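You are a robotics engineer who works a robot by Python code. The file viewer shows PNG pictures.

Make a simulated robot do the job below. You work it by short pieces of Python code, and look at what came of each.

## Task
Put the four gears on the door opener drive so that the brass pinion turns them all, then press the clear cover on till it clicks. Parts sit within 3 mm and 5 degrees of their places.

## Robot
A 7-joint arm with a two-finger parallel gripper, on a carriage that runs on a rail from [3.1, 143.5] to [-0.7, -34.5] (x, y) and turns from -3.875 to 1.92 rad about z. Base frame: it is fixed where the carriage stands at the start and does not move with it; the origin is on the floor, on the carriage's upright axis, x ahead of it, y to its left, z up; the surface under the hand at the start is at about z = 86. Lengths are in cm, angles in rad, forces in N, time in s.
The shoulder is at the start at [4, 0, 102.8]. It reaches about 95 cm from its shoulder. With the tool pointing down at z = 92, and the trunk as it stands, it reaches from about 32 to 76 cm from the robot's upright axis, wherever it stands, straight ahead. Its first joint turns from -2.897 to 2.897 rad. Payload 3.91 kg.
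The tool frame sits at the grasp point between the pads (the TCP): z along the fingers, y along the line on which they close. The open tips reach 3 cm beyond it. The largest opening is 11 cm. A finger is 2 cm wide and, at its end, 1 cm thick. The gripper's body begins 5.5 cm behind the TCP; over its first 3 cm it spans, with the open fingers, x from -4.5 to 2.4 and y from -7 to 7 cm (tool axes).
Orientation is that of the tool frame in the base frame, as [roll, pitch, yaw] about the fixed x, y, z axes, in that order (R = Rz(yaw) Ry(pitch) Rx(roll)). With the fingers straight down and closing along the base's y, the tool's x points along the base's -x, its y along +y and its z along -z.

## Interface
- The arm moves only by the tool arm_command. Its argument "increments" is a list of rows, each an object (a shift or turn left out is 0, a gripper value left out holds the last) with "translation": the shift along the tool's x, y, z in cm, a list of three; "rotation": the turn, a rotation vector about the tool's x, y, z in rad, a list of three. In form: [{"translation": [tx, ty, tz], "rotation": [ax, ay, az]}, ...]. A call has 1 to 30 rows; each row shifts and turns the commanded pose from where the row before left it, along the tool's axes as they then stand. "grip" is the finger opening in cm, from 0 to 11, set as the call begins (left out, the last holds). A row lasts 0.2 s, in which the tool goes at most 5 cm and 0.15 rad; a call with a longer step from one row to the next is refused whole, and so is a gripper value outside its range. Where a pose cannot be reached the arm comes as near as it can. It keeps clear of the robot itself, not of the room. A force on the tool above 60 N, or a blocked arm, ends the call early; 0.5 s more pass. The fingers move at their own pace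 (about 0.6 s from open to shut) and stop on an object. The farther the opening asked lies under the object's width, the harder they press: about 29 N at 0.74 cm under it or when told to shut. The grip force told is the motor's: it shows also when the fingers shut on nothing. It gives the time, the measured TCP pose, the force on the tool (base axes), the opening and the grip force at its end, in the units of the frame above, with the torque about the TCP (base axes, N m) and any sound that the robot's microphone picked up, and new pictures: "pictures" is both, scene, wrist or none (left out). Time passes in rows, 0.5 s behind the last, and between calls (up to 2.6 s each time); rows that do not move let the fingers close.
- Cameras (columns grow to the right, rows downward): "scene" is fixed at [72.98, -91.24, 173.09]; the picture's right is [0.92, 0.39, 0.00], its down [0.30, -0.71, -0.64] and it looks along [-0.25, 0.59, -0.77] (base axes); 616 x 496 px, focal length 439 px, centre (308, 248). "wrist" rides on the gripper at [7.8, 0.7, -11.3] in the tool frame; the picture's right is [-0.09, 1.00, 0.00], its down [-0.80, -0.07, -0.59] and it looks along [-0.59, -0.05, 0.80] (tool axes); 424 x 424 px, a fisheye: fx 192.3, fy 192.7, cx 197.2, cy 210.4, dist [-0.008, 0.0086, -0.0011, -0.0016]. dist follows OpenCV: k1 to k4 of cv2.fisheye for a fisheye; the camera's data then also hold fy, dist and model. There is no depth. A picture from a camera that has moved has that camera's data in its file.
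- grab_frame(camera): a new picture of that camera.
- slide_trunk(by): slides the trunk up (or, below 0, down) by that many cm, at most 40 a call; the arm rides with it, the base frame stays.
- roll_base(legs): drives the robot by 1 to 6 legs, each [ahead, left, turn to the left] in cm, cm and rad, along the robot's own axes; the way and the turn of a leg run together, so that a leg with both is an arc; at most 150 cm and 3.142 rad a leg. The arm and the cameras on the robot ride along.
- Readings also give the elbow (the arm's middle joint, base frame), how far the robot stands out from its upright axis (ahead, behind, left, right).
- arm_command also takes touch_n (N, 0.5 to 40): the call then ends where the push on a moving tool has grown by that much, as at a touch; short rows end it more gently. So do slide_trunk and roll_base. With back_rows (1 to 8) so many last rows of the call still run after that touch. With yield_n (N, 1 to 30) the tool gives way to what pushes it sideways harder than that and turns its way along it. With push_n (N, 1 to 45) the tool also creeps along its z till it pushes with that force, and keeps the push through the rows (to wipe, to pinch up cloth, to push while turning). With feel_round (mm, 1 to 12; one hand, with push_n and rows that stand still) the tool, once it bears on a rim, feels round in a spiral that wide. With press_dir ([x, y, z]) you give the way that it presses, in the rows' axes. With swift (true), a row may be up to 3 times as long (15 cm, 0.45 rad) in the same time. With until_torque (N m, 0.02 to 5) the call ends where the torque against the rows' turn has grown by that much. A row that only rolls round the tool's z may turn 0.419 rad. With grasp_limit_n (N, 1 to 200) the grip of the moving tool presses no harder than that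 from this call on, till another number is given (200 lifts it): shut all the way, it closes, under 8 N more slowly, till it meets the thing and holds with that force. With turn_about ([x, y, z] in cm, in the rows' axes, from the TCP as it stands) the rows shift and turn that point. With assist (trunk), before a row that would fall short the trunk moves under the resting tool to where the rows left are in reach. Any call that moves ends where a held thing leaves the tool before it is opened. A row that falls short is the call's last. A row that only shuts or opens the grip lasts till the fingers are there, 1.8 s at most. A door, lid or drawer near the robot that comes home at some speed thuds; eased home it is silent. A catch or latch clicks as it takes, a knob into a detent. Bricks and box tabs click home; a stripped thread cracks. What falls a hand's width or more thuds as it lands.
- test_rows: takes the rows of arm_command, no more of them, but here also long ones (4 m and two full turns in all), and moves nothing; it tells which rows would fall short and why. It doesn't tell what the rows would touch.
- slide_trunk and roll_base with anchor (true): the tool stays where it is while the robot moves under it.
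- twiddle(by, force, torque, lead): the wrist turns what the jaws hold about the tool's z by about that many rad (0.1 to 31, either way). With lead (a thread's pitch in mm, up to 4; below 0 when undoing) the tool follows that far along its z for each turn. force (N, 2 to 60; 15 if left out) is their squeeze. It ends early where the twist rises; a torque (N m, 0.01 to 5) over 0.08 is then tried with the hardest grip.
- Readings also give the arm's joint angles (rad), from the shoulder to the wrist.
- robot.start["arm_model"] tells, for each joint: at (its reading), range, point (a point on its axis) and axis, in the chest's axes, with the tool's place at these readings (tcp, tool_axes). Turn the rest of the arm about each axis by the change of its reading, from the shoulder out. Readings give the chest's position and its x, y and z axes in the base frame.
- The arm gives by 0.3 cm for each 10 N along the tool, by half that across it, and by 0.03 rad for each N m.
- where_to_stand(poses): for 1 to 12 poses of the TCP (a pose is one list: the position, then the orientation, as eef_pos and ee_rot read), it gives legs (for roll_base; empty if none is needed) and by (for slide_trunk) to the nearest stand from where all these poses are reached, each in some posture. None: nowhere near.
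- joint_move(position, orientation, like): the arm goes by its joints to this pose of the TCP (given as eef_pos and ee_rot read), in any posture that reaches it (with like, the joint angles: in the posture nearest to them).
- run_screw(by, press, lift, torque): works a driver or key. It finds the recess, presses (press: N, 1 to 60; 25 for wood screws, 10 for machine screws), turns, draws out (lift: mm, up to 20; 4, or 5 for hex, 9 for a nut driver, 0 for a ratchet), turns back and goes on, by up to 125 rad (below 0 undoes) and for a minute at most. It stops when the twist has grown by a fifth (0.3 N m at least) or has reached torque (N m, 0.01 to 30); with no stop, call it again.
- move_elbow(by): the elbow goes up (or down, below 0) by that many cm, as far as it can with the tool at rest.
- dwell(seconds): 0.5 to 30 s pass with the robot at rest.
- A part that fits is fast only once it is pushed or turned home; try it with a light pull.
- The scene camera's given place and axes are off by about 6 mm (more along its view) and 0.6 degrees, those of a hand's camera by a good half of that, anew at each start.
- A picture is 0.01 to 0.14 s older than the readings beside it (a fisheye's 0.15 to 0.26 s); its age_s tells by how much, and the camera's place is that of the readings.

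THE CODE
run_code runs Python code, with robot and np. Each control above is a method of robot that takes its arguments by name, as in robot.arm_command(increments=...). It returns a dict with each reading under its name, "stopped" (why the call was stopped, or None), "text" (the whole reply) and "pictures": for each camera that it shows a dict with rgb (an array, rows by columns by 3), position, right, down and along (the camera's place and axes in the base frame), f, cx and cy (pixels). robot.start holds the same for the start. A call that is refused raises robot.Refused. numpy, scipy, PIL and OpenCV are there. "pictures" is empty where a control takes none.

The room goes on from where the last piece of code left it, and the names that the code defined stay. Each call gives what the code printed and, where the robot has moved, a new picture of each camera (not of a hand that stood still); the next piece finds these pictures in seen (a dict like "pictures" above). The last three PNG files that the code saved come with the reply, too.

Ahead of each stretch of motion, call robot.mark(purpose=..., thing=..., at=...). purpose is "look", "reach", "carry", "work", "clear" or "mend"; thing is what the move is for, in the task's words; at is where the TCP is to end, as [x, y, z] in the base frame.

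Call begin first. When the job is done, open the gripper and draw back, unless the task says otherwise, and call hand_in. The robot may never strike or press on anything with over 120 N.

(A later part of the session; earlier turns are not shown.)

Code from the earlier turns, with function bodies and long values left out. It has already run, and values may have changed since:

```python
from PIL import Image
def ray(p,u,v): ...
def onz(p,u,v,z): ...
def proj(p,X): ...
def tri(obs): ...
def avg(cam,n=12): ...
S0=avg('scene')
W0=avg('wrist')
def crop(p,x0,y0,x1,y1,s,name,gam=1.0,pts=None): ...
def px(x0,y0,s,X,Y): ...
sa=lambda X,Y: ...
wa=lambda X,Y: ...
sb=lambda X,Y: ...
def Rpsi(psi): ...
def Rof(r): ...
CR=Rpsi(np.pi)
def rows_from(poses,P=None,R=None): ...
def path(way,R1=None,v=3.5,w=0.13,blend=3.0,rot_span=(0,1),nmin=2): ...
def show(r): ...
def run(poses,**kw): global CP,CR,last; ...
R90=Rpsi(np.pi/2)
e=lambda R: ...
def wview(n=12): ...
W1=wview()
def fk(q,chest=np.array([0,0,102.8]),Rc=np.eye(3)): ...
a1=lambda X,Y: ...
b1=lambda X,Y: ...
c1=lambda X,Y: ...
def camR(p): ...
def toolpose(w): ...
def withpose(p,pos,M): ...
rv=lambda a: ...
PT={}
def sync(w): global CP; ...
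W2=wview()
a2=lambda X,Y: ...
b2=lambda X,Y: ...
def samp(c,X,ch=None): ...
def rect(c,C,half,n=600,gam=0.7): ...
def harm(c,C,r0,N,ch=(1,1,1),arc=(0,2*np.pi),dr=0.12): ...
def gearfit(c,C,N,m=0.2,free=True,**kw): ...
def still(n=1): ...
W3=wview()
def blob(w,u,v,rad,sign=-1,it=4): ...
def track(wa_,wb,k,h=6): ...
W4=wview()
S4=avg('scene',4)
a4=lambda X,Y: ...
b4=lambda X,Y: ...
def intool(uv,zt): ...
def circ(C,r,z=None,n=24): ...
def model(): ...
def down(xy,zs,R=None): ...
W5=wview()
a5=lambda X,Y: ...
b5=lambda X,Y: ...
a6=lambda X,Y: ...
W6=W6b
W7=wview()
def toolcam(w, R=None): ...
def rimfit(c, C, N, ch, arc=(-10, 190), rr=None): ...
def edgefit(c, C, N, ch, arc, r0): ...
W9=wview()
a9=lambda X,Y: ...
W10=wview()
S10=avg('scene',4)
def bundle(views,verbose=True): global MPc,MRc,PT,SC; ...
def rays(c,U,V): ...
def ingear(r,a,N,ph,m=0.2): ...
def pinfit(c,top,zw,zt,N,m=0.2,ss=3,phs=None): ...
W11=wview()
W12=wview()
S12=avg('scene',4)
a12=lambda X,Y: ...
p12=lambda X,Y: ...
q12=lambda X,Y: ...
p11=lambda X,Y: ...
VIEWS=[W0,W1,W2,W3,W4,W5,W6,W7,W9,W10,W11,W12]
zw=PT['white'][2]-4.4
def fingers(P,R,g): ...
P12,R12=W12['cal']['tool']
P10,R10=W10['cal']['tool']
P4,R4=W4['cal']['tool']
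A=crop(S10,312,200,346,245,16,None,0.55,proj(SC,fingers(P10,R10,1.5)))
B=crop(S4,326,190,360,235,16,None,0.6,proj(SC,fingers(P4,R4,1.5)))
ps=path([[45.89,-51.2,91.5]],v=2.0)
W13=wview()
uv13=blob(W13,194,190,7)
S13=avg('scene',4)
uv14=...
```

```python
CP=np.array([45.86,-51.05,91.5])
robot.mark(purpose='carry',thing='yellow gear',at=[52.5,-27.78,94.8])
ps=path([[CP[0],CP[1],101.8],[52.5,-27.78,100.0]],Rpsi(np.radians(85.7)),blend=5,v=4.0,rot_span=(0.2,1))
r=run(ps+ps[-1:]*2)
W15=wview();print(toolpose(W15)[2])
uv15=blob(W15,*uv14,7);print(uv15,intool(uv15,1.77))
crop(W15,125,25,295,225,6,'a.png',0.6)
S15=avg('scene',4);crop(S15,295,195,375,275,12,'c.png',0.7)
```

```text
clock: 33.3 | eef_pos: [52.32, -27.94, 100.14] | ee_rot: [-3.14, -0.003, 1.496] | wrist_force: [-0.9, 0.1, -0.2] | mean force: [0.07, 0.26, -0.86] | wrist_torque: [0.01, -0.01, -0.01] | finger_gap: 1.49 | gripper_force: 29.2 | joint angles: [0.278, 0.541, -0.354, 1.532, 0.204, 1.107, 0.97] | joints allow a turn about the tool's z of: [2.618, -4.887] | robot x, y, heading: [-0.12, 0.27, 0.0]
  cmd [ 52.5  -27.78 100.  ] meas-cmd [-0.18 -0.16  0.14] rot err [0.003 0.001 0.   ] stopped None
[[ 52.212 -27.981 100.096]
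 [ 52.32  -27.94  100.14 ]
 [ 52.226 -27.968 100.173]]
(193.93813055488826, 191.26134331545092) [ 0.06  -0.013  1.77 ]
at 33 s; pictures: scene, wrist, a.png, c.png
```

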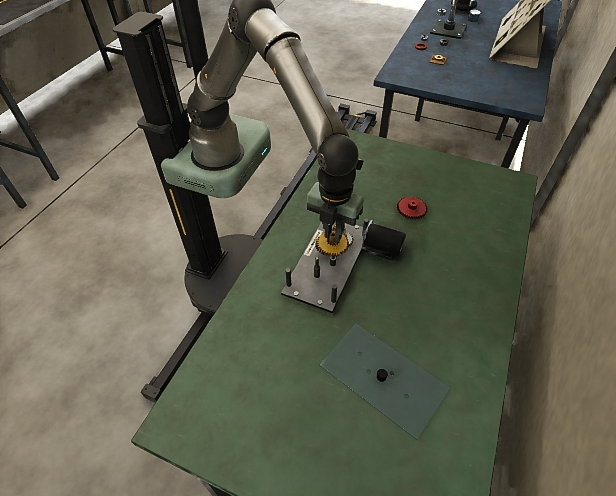

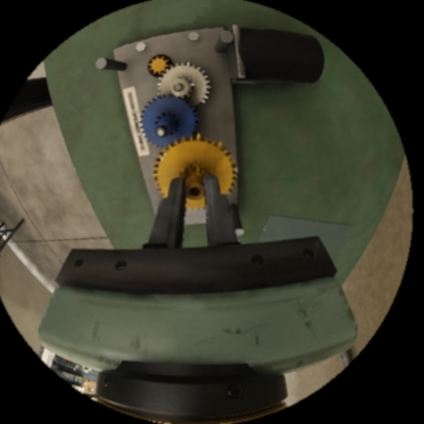

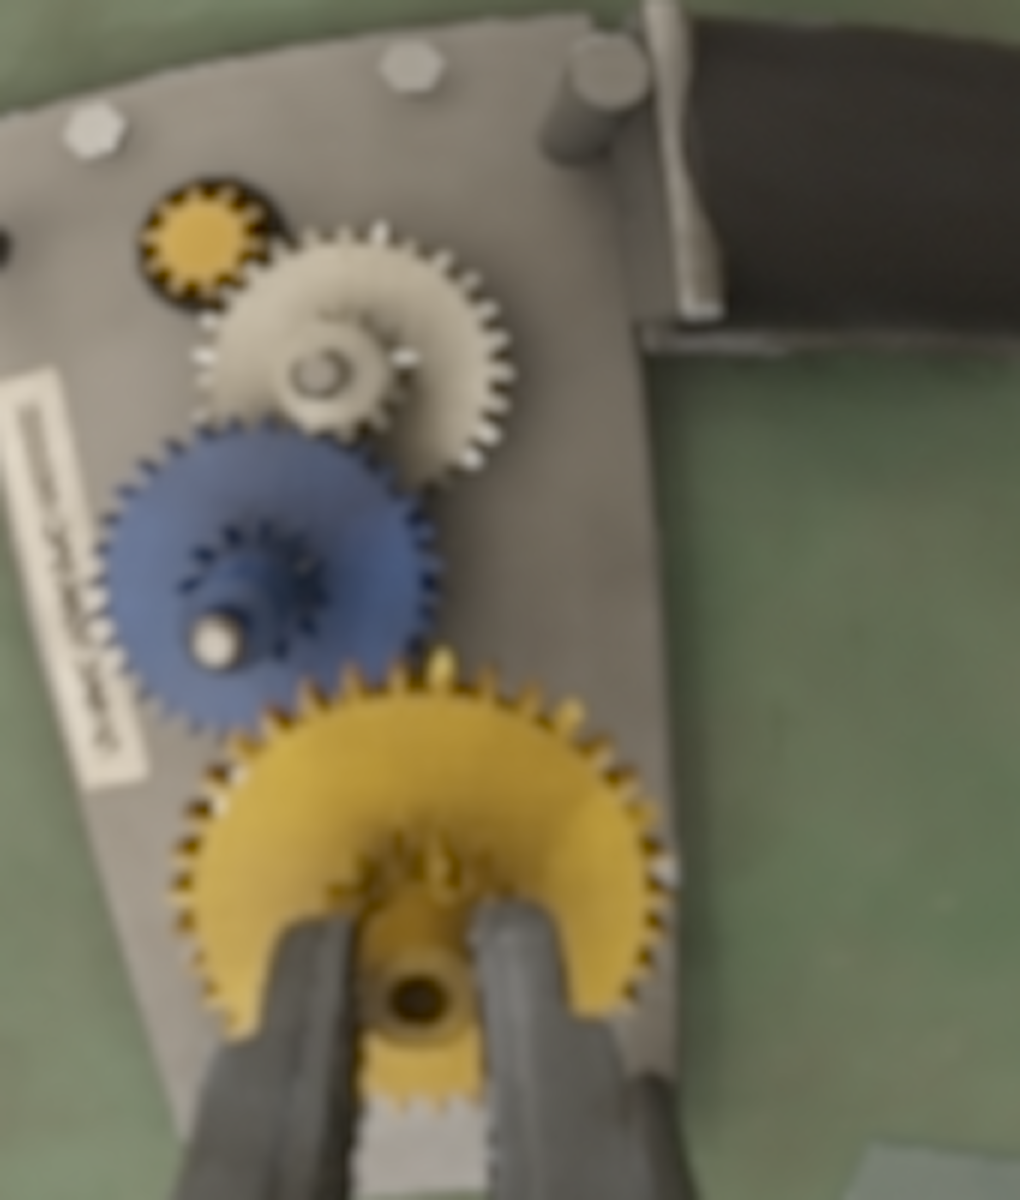

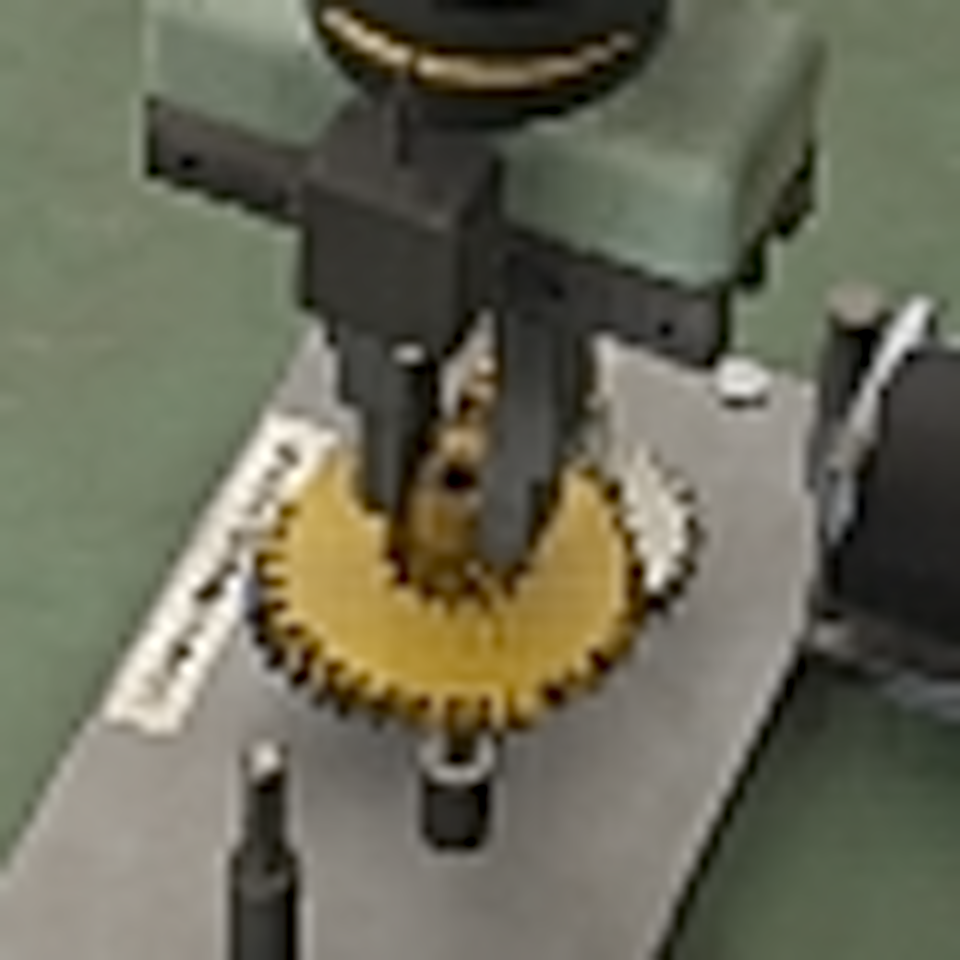

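```python
a15=lambda X,Y:px(125,25,6,X,Y)
W15['obs']={'bC':a15(95,130),'bD':a15(411,67),'pD':a15(609,69),'pin':a15(203,240),'s1':a15(320,374),'s2':a15(215,643),'lab3':a15(53,367),'lab1':a15(86,791),'lab2':a15(149,776),'yh':uv15}
S0['obs']['yh']=px(295,195,12,458,477)
VIEWS=[W0,W1,W2,W3,W4,W5,W6,W7,W9,W10,W11,W12,W15];bundle(VIEWS,['s1','s2','s3','s4','yh','pA','pin','red'])
P15,R15=W15['cal']['tool'];c=W15['cal'];print(P15)
zp=PT['pin'][2]
print('white',gearfit(c,np.r_[PT['s1'][:2],zp],28))
cb=gearfit(c,np.r_[PT['s2'][:2],zp+1],32,ch=(-1,0,1));print('blue',cb)
print('yellow',gearfit(c,P15+[0,0,-4.2],36,ch=(1,0,-1),arc=np.radians([-10,190])))
for N in(11,12,13): print(N,[pinfit(c,np.r_[PT['s2'][:2],93.0],zp+1,zp+1+dz,N) for dz in(0.8,1.0,1.2)])
for a,b in[('pin','s1'),('s1','s2'),('s2','s3'),('s3','s4'),('h1','h2'),('h2','h3'),('h3','h4')]: print(a,b,np.linalg.norm((PT[a]-PT[b])[:2]))
def rigid(A,B):
    A=np.array(A)[:,:2];B=np.array(B)[:,:2];a=A-A.mean(0);b=B-B.mean(0)
    t=np.arctan2((a[:,0]*b[:,1]-a[:,1]*b[:,0]).sum(),(a*b).sum());R=np.array([[np.cos(t),-np.sin(t)],[np.sin(t),np.cos(t)]])
    return t,(lambda X:(np.array(X)[...,:2]-A.mean(0))@R.T+B.mean(0))
H=[PT['h%d'%i] for i in(1,2,3,4)];t,T=rigid(H,[PT['s%d'%i] for i in(1,2,3,4)]);print(np.degrees(t),T(H),T(PT['knob']))
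```

```text
0 rms 0.19 {'pin': (0.1, 0.6)} 
1 rms 0.43 {'cC': (0.6, 0.2), 'pA': (-0.3, 0.7), 'lab1': (0.6, 0.1), 'lab2': (0.1, -1.1), 'lab3': (-0.8, -0.9)} [ 0.022 -0.015  0.059 -0.    -0.001  0.   ]
2 rms 0.26 {'bC': (-0.7, -0.2)} [-0.066 -0.053  0.18  -0.002  0.005 -0.002]
3 rms 0.20 {} [-0.164 -0.096  0.061 -0.     0.003 -0.   ]
4 rms 0.29 {'lab1': (-0.4, 0.9)} [-0.075 -0.026 -0.059 -0.     0.001  0.   ]
5 rms 0.20 {} [ 0.049  0.088  0.027 -0.002  0.002  0.001]
6 rms 0.32 {'lab1': (0.7, -0.6), 'cC': (-0.3, 0.7)} [ 0.03  -0.051 -0.022 -0.    -0.    -0.   ]
7 rms 0.01 {} [ 0.036 -0.124  0.032 -0.001 -0.    -0.   ]
8 rms 0.01 {} [-0.025 -0.053  0.034 -0.     0.    -0.   ]
9 rms 0.20 {} [ 0.014  0.169 -0.01   0.003 -0.    -0.004]
10 rms 0.31 {'bD': (0.1, -0.8), 's1': (-0.6, 0.2)} [ 0.04  -0.016 -0.001  0.    -0.001 -0.   ]
11 rms 0.22 {} [-0.062  0.013 -0.035 -0.     0.     0.001]
12 rms 0.15 {} [0.004 0.159 0.035 0.001 0.    0.   ]
13 rms 0.28 {'lab3': (0.6, -0.4), 'lab2': (0.8, 0.5)} [ 0.029  0.016  0.006  0.    -0.    -0.   ]
scene [-0.564 -0.639  0.86  -0.002  0.003 -0.012] 
mount [-0.048  0.244  0.303  0.002 -0.01  -0.006  0.758  2.998  0.18 ] 
 sd [0.09  0.04  0.246 0.002 0.002 0.002 0.146 0.098 0.058]
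pA [ 45.003 -37.633  93.062] [0.05  0.069 0.253]
pin [ 49.993 -16.798  88.605] [0.042 0.071 0.254]
red [66.092 -0.414 88.646] [0.113 0.188 0.3  ]
s1 [ 52.141 -19.974  94.034] [0.04  0.072 0.251]
s2 [ 49.813 -23.709  94.038] [0.04  0.069 0.251]
s3 [ 52.483 -27.762  94.04 ] [0.051 0.067 0.251]
s4 [ 50.103 -32.548  94.038] [0.051 0.069 0.251]
yh [ 52.262 -27.915  98.315] [0.044 0.08  0.255]
[ 52.282 -27.947 100.143]
white (array([ 52.139, -20.014,  88.605]), 4.81, 26.7)
blue (array([ 49.865, -23.657,  89.605]), -2.53, 1.6)
yellow (array([ 52.334, -27.785,  95.943]), -3.84, 7.5)
11 [(3.69, 3.64), (3.64, 1.82), (3.64, 1.82)]
12 [(2.97, 13.33), (2.83, 13.33), (2.77, 11.67)]
13 [(3.76, 26.15), (3.95, 24.62), (4.07, 15.38)]
pin s1 3.8339179424152174
s1 s2 4.401459652069949
s2 s3 4.8534153731190335
s3 s4 5.34421373741532
h1 h2 4.348817868969552
h2 h3 4.832361074391314
h3 h4 5.43542690236612
-74.34590779716369 [[ 52.13  -19.993]
 [ 49.831 -23.684]
 [ 52.49  -27.72 ]
 [ 50.089 -32.596]] [ 50.528 -26.379]
at 33 s; pictures: none, as the robot has not moved
```

```python
CP=P15.copy()
zs=[99.75,99.5,99.25,99.0,98.75,98.4]+list(np.arange(97.9,96.3,-0.5))+[96.1,95.85,95.6,95.35,95.15,94.95,94.8,94.65,94.5]
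r=run(down((P15[0]+0.16,P15[1]+0.14),zs),touch_n=7)
W16=wview();print(toolpose(W16)[2])
crop(W16,70,25,270,225,6,'a.png',0.7)
S16=avg('scene',4);crop(S16,295,205,375,285,12,'c.png',0.7)
```

```text
clock: 37.5 | eef_pos: [52.61, -27.61, 94.98] | ee_rot: [-3.14, -0.003, 1.496] | wrist_force: [-1.8, 0.1, 1.2] | wrist_torque: [-0.05, 0.06, -0.03] | finger_gap: 1.49 | gripper_force: 28.7 | joint angles: [0.281, 0.606, -0.339, 1.583, 0.229, 0.995, 0.956] | joints allow a turn about the tool's z of: [2.618, -4.887] | robot x, y, heading: [-0.12, 0.27, 0.0] | stopped in row 19: the force on the tool changed by as much as was asked; the commanded pose now lies on the row's line, as far along as the tool got
  cmd [ 52.442 -27.807  94.5  ] meas-cmd [0.168 0.197 0.48 ] rot err [0.003 0.001 0.   ] stopped stopped in row 19: the force on the tool changed by as much as was asked; the commanded pose now lies on the row's line, as far along as the tool got
[[ 52.575 -27.742  94.814]
 [ 52.61  -27.61   94.98 ]
 [ 52.564 -27.757  94.883]]
at 38 s; pictures: scene, wrist, a.png, c.png
```

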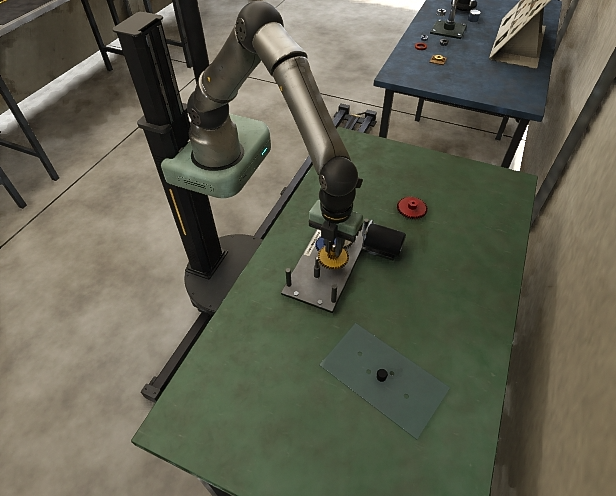

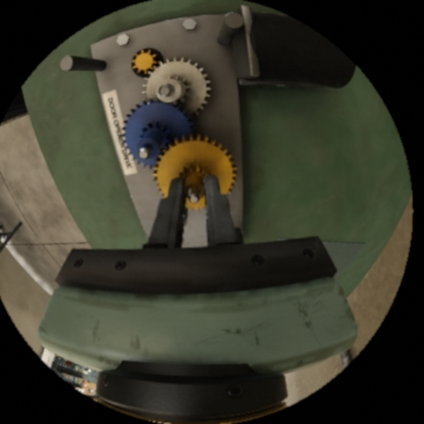

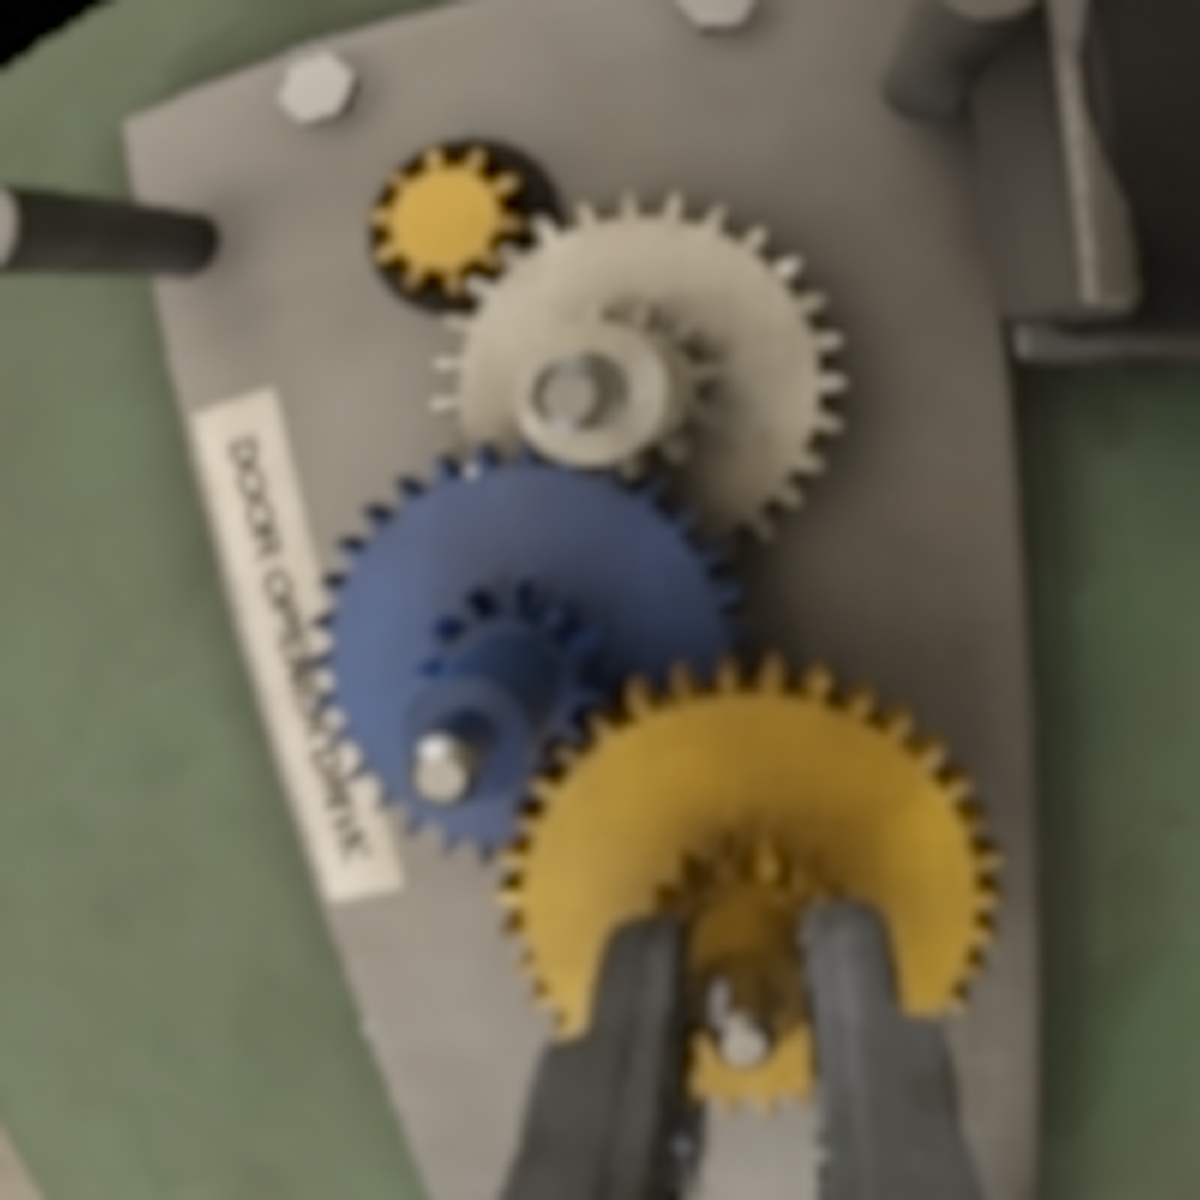

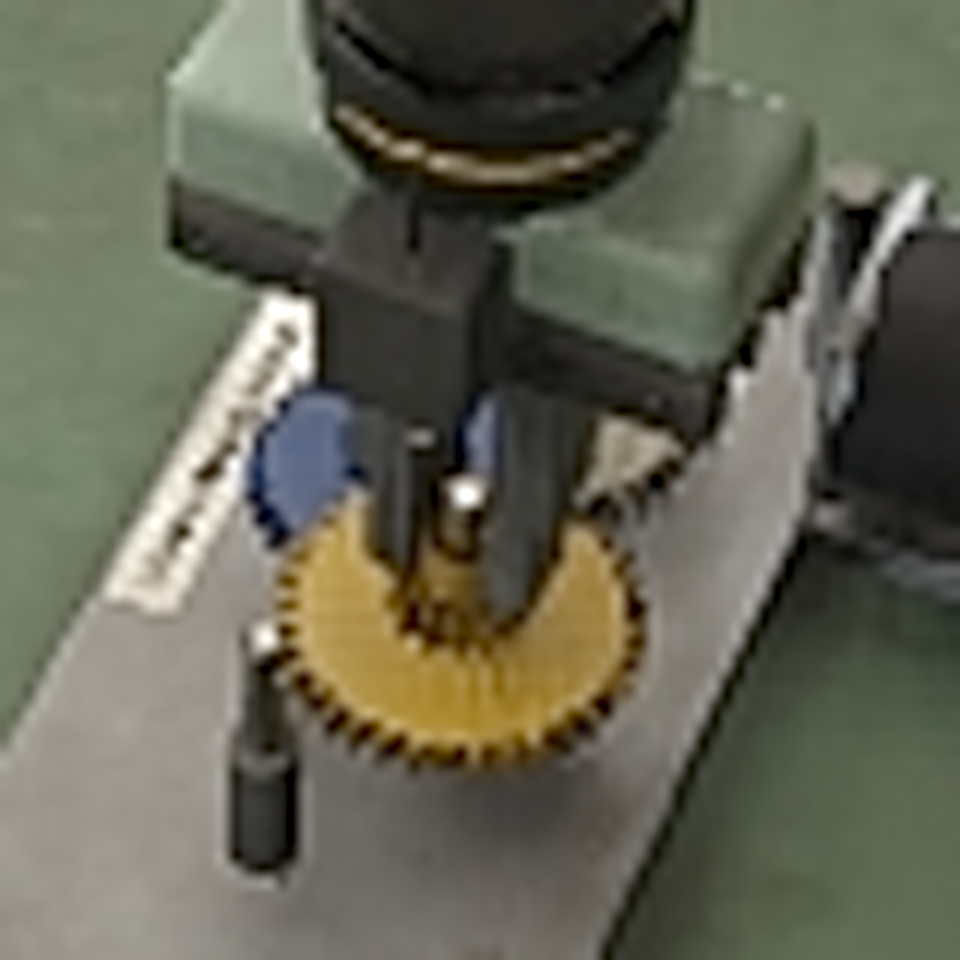

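```python
CP=np.array([52.58,-27.72,94.89])
robot.mark(purpose='clear',thing='yellow gear',at=[52.58,-27.72,100.0])
r=run(still(1),grip=5.0)
Rd=PT['red']
robot.mark(purpose='reach',thing='red gear',at=[float(Rd[0]),float(Rd[1]),90.5])
ps=path([[CP[0],CP[1],101.5],[Rd[0]-2,Rd[1]-5,100],[Rd[0],Rd[1],95.5]],R90,blend=4,v=4.2,rot_span=(0.2,1))
print(np.array([p for p,_ in ps]))
r=run(ps+ps[-1:]*2)
W17=wview();print(toolpose(W17)[2])
crop(W17,125,95,265,235,8,'a.png',0.7)
S17=avg('scene',4);crop(S17,290,205,370,285,12,'c.png',0.7)
```

```text
clock: 38.1 | eef_pos: [52.6, -27.65, 94.82] | ee_rot: [-3.14, -0.001, 1.496] | wrist_force: [0.5, -0.1, 0.2] | mean force: [-0.9, -0.32, -0.33] | wrist_torque: [-0.04, 0.0, 0.01] | finger_gap: 4.98 | gripper_force: 0.0 | joint angles: [0.279, 0.607, -0.339, 1.581, 0.229, 0.997, 0.958] | joints allow a turn about the tool's z of: [2.618, -4.887] | robot x, y, heading: [-0.12, 0.27, 0.0]
  cmd [ 52.58 -27.72  94.89] meas-cmd [ 0.02  0.07 -0.07] rot err [0.001 0.002 0.   ] stopped None
[[ 52.58  -27.72   96.467]
 [ 52.691 -27.505  99.591]
 [ 54.194 -24.592 101.275]
 [ 55.999 -21.095 101.054]
 [ 57.804 -17.598 100.819]
 [ 59.609 -14.101 100.584]
 [ 61.414 -10.604 100.349]
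 [ 63.193  -7.114  99.959]
 [ 64.716  -3.822  98.473]
 [ 65.643  -1.537  96.511]
 [ 66.092  -0.414  95.5  ]]
clock: 41.0 | eef_pos: [66.11, -0.86, 95.59] | ee_rot: [-3.141, 0.002, 1.567] | wrist_force: [0.0, 0.0, 0.4] | mean force: [-0.13, 0.46, -0.23] | wrist_torque: [0.0, 0.03, 0.01] | finger_gap: 4.98 | gripper_force: 0.0 | joint angles: [-0.147, 0.747, -0.267, 1.295, 0.197, 1.126, 1.438] | joints allow a turn about the tool's z of: [1.92, -5.061] | robot x, y, heading: [-0.11, 0.27, 0.0]
  cmd [66.092 -0.414 95.5  ] meas-cmd [ 0.018 -0.446  0.09 ] rot err [-0.002  0.001 -0.004] stopped None
[[66.293 -0.805 95.469]
 [66.11  -0.86  95.59 ]
 [66.17  -0.812 95.537]]
at 41 s; pictures: scene, wrist, a.png, c.png
```

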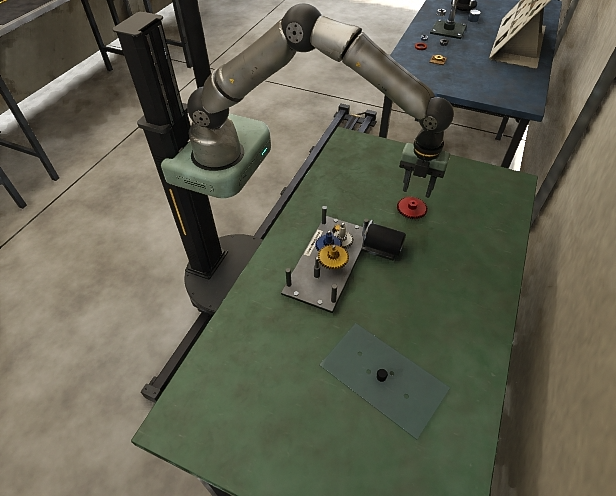

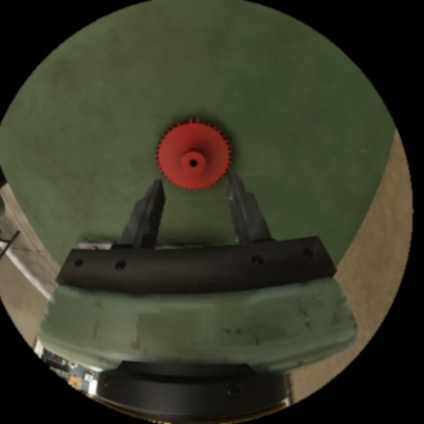

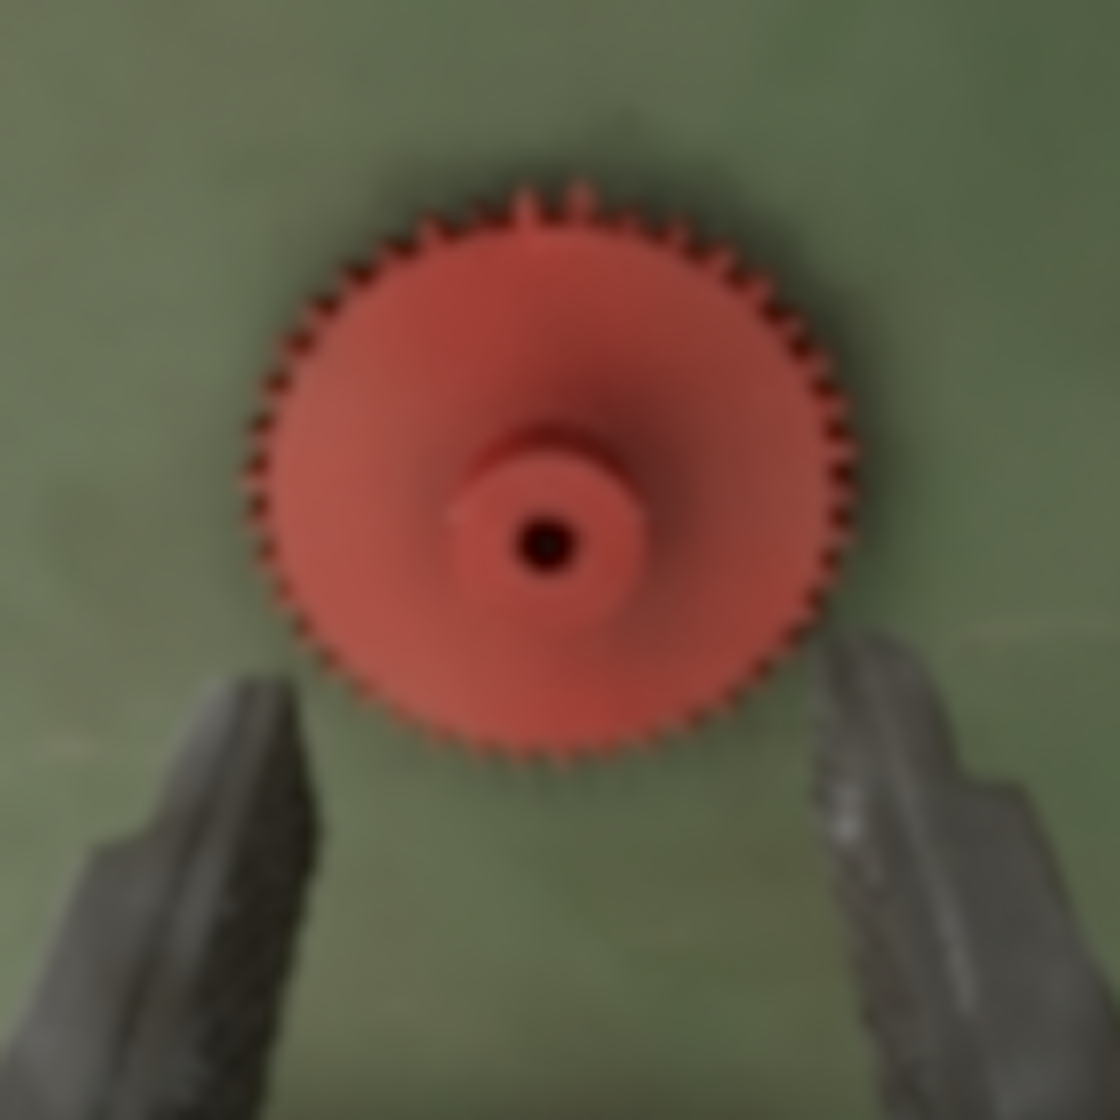

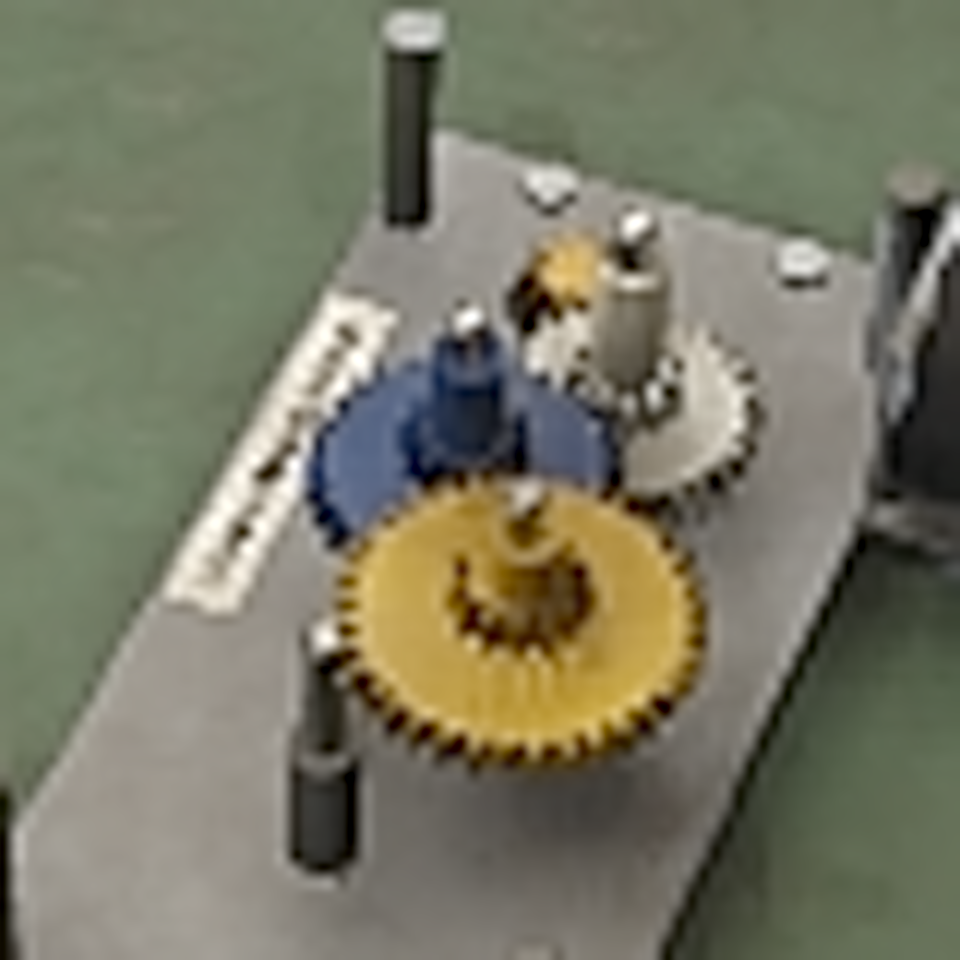

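```python
W17['obs']={'red':blob(W17,*a12(547,545),6)}
def calview(w):
    P,R,_=toolpose(w);c=withpose(w,P+R@MPc,R@MRc);c['tool']=(P,R);return c
c=calview(W17);t=onz(c,*W17['obs']['red'],88.65);print(t)
for N in(39,40,41): print(N,gearfit(c,np.r_[t[:2],87.25],N,ch=(1,0,0)))
CP=c['tool'][0].copy()
ps=path([[t[0],t[1]-0.05,90.55]],v=2.0)
r=run(ps+ps[-1:])
W18=wview();print(toolpose(W18)[2])
uv18=blob(W18,194,190,7);print(uv18,intool(uv18,1.85))
crop(W18,125,105,265,245,8,'a.png',0.8)
if np.abs(intool(uv18,1.85)[:2]).max()<0.3:
    r=run(still(2),grip=0)
    W19=wview();print(toolpose(W19)[2]);uv19=blob(W19,*uv18,7);print(uv19,intool(uv19,1.85))
    crop(W19,125,105,265,245,8,'b.png',0.8)
    for w in(W18,W19): print(gearfit(toolcam(w),np.array([0,0,-3.25]),40,ch=(1,0,0),arc=np.radians([-10,190])))
P13=toolpose(W13)[0];c13=toolcam(W13)
for N in(12,13,14): print(N,[pinfit(W12['cal'],PT['yellow'],87.25,87.25+dz,N) for dz in(0.8,1.0,1.2)],[pinfit(c13,onz(c13,*uv13,-1.75),-4.15,-4.15+dz,N) for dz in(0.8,1.0,1.2)],[pinfit(SC,PT['yellow'],87.25,87.25+dz,N) for dz in(1.0,)])
```

```text
[66.013 -0.511 88.65 ]
39 (array([66.028, -0.385, 87.25 ]), -3.65, 4.3)
40 (array([65.977, -0.529, 87.25 ]), -1.82, 5.0)
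41 (array([66.08 , -0.652, 87.25 ]), 1.48, 3.4)
clock: 42.3 | eef_pos: [65.97, -0.01, 90.51] | ee_rot: [-3.141, 0.002, 1.567] | wrist_force: [0.2, 0.2, 0.6] | wrist_torque: [0.02, -0.02, -0.01] | finger_gap: 4.98 | gripper_force: 0.0 | joint angles: [-0.155, 0.798, -0.255, 1.349, 0.211, 1.021, 1.438] | joints allow a turn about the tool's z of: [1.92, -5.061] | robot x, y, heading: [-0.12, 0.27, 0.0]
  cmd [66.013 -0.561 90.55 ] meas-cmd [-0.043  0.551 -0.04 ] rot err [-0.002  0.001 -0.004] stopped None
[[65.914 -0.09  90.596]
 [65.97  -0.01  90.51 ]
 [65.975 -0.072 90.556]]
(195.47543563799886, 194.7833239647742) [-0.323  0.074  1.85 ]
12 [(7.81, 10.0), (8.38, 8.33), (9.14, 5.0)] [(8.48, 10.0), (8.19, 6.67), (8.24, 3.33)] [(21.12, 26.67)]
13 [(7.9, 16.92), (7.35, 16.92), (7.33, 15.38)] [(8.86, 21.54), (8.71, 18.46), (8.64, 13.85)] [(19.71, 16.92)]
14 [(9.13, 4.29), (9.35, 1.43), (9.45, 24.29)] [(9.33, 7.14), (9.51, 1.43), (9.67, 1.43)] [(22.54, 17.14)]
at 42 s; pictures: scene, wrist, a.png
```

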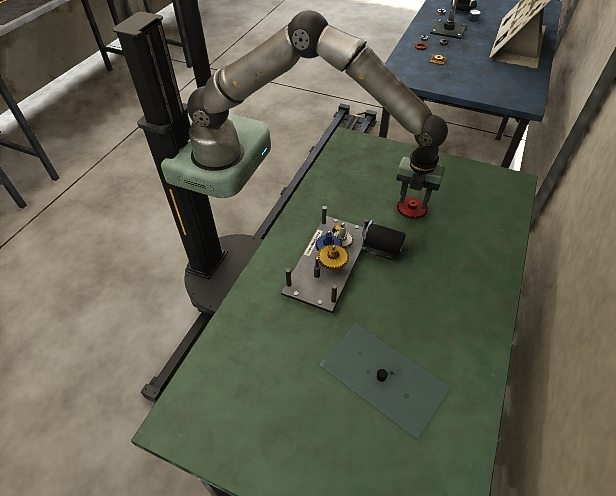

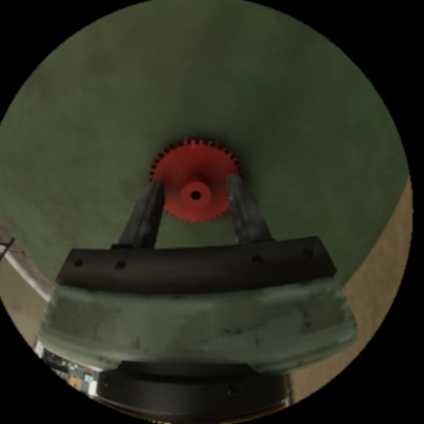

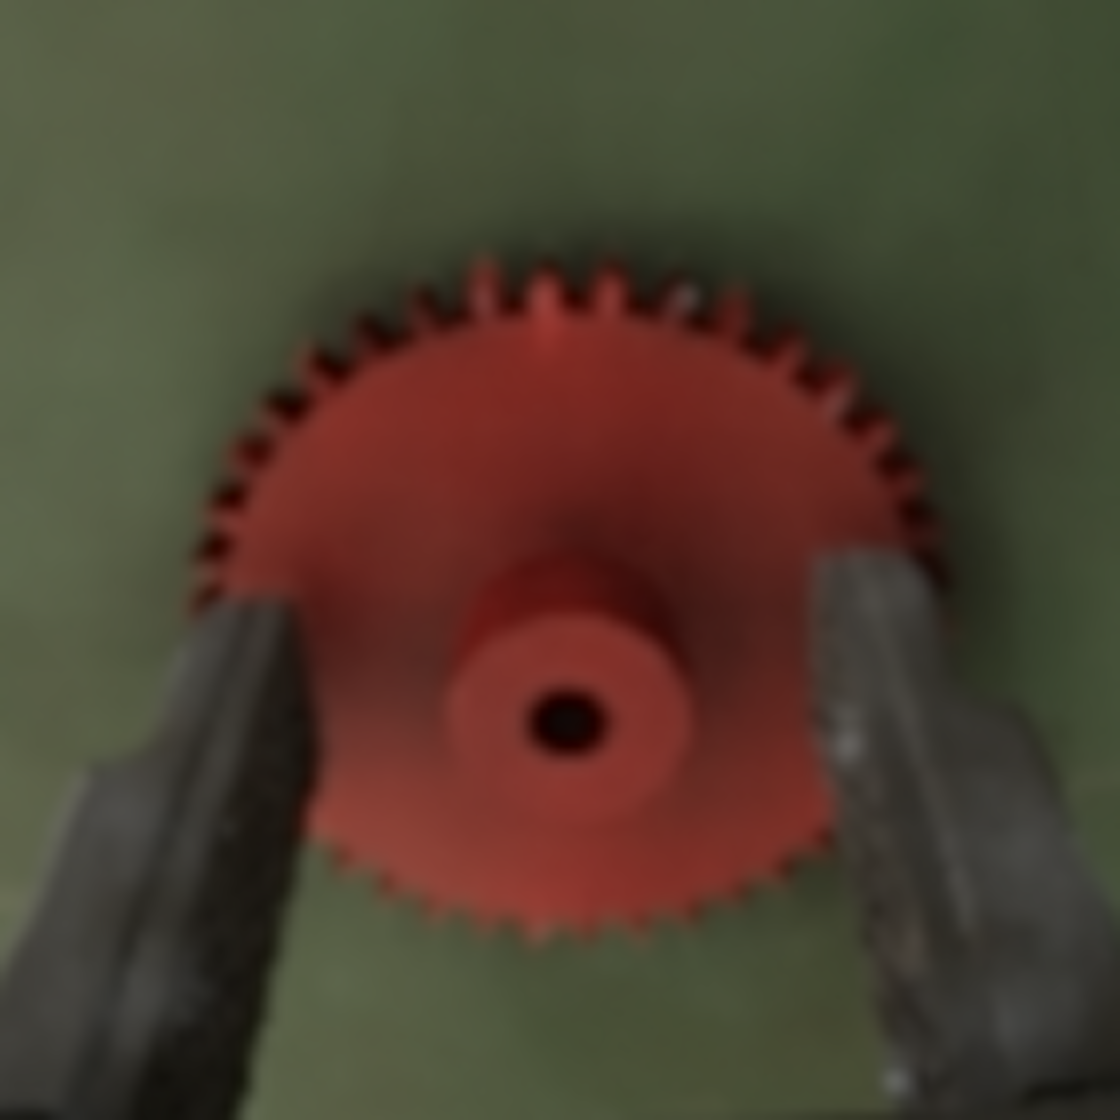

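```python
CP=np.array([65.96,-0.1,90.55])
r=run([(np.array([66.0,-0.42,90.55]),CR)],grip=3.4)
r=run(still(2),grip=0)
W19=wview();print(toolpose(W19)[2]);uv19=blob(W19,194,191,7);print(uv19,intool(uv19,1.85))
crop(W19,125,105,265,245,8,'b.png',0.8)
print(gearfit(toolcam(W19),np.array([0,0,-3.25]),40,ch=(1,0,0),arc=np.radians([-10,190])))
```

```text
clock: 43.1 | eef_pos: [65.9, -0.49, 90.43] | ee_rot: [-3.14, 0.002, 1.567] | wrist_force: [-0.7, 0.0, -0.5] | wrist_torque: [-0.01, 0.0, 0.0] | finger_gap: 3.4 | gripper_force: 0.0 | joint angles: [-0.15, 0.798, -0.257, 1.349, 0.211, 1.023, 1.433] | joints allow a turn about the tool's z of: [1.92, -5.061] | robot x, y, heading: [-0.12, 0.27, 0.0]
  cmd [66.   -0.42 90.55] meas-cmd [-0.1  -0.07 -0.12] rot err [-0.002  0.002 -0.004] stopped None
clock: 43.9 | eef_pos: [65.9, -0.49, 90.42] | ee_rot: [-3.141, 0.002, 1.567] | wrist_force: [-0.1, -0.7, -0.9] | mean force: [0.01, 0.49, -0.27] | wrist_torque: [0.0, -0.01, -0.01] | finger_gap: 2.31 | gripper_force: 29.5 | joint angles: [-0.15, 0.798, -0.257, 1.349, 0.211, 1.021, 1.433] | joints allow a turn about the tool's z of: [1.92, -5.061] | robot x, y, heading: [-0.12, 0.27, 0.0]
  cmd [66.   -0.42 90.55] meas-cmd [-0.1  -0.07 -0.13] rot err [-0.002  0.001 -0.004] stopped None
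[[65.987 -0.459 90.523]
 [65.9   -0.49  90.42 ]
 [65.976 -0.486 90.57 ]]
(194.07526175481973, 191.5472575306829) [-0.015 -0.01   1.85 ]
(array([ 0.026, -0.022, -3.25 ]), -1.36, 8.3)
at 44 s; pictures: scene, wrist, b.png
```

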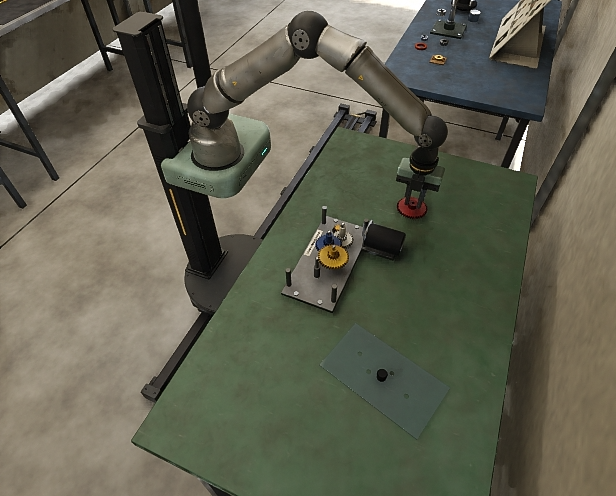

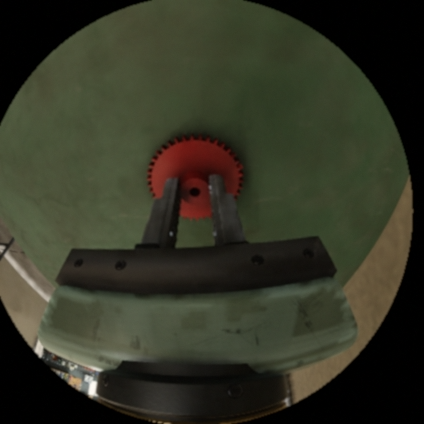

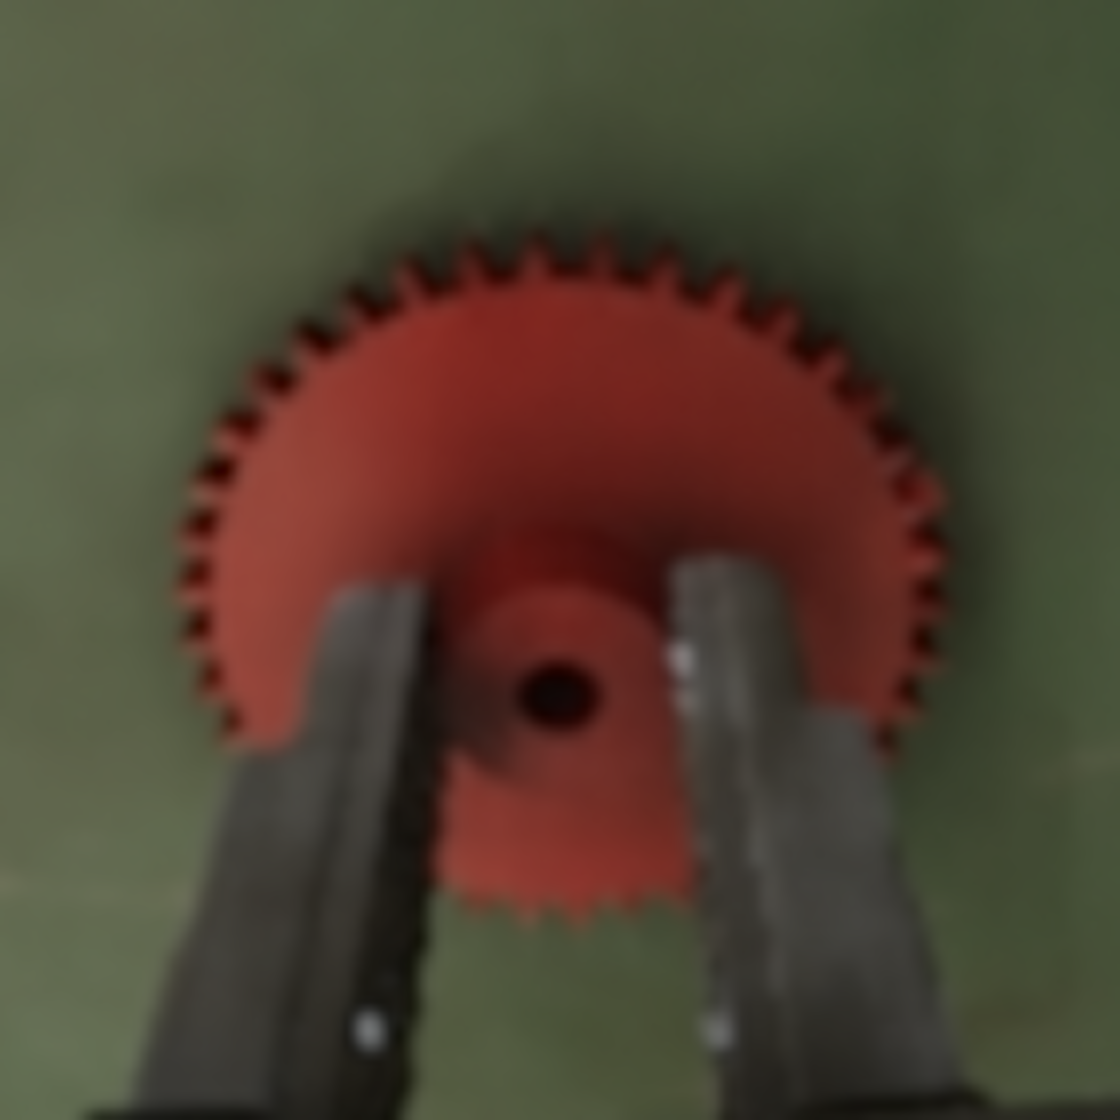

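```python
CP=np.array([65.92,-0.46,90.55])
robot.mark(purpose='carry',thing='red gear',at=[50.13,-32.53,94.9])
ps=path([[CP[0],CP[1],102.0],[50.13,-32.53,99.2]],Rpsi(np.radians(90.3)),blend=5,v=4.2,rot_span=(0.2,1))
r=run(ps+ps[-1:]*2)
W20=wview();print(toolpose(W20)[2])
uv20=blob(W20,*uv19,7);print(uv20,intool(uv20,1.85))
crop(W20,120,15,290,245,5,'a.png',0.6)
S20=avg('scene',4);crop(S20,280,210,360,290,12,'c.png',0.7)
```

```text
clock: 47.0 | eef_pos: [50.14, -32.69, 99.1] | ee_rot: [-3.141, 0.001, 1.575] | wrist_force: [0.1, 0.2, -0.2] | mean force: [0.04, -0.25, -0.56] | wrist_torque: [0.03, 0.03, 0.01] | finger_gap: 2.31 | gripper_force: 29.1 | joint angles: [0.37, 0.571, -0.356, 1.515, 0.213, 1.094, 0.792] | joints allow a turn about the tool's z of: [2.793, -4.712] | robot x, y, heading: [-0.12, 0.27, 0.0]
  cmd [ 50.13 -32.53  99.2 ] meas-cmd [ 0.01 -0.16 -0.1 ] rot err [-0.001  0.001 -0.001] stopped None
[[ 50.116 -32.813  99.166]
 [ 50.14  -32.69   99.1  ]
 [ 50.123 -32.668  99.116]]
(194.23434030467337, 191.49468112574232) [-0.011  0.003  1.85 ]
at 47 s; pictures: scene, wrist, a.png, c.png
```

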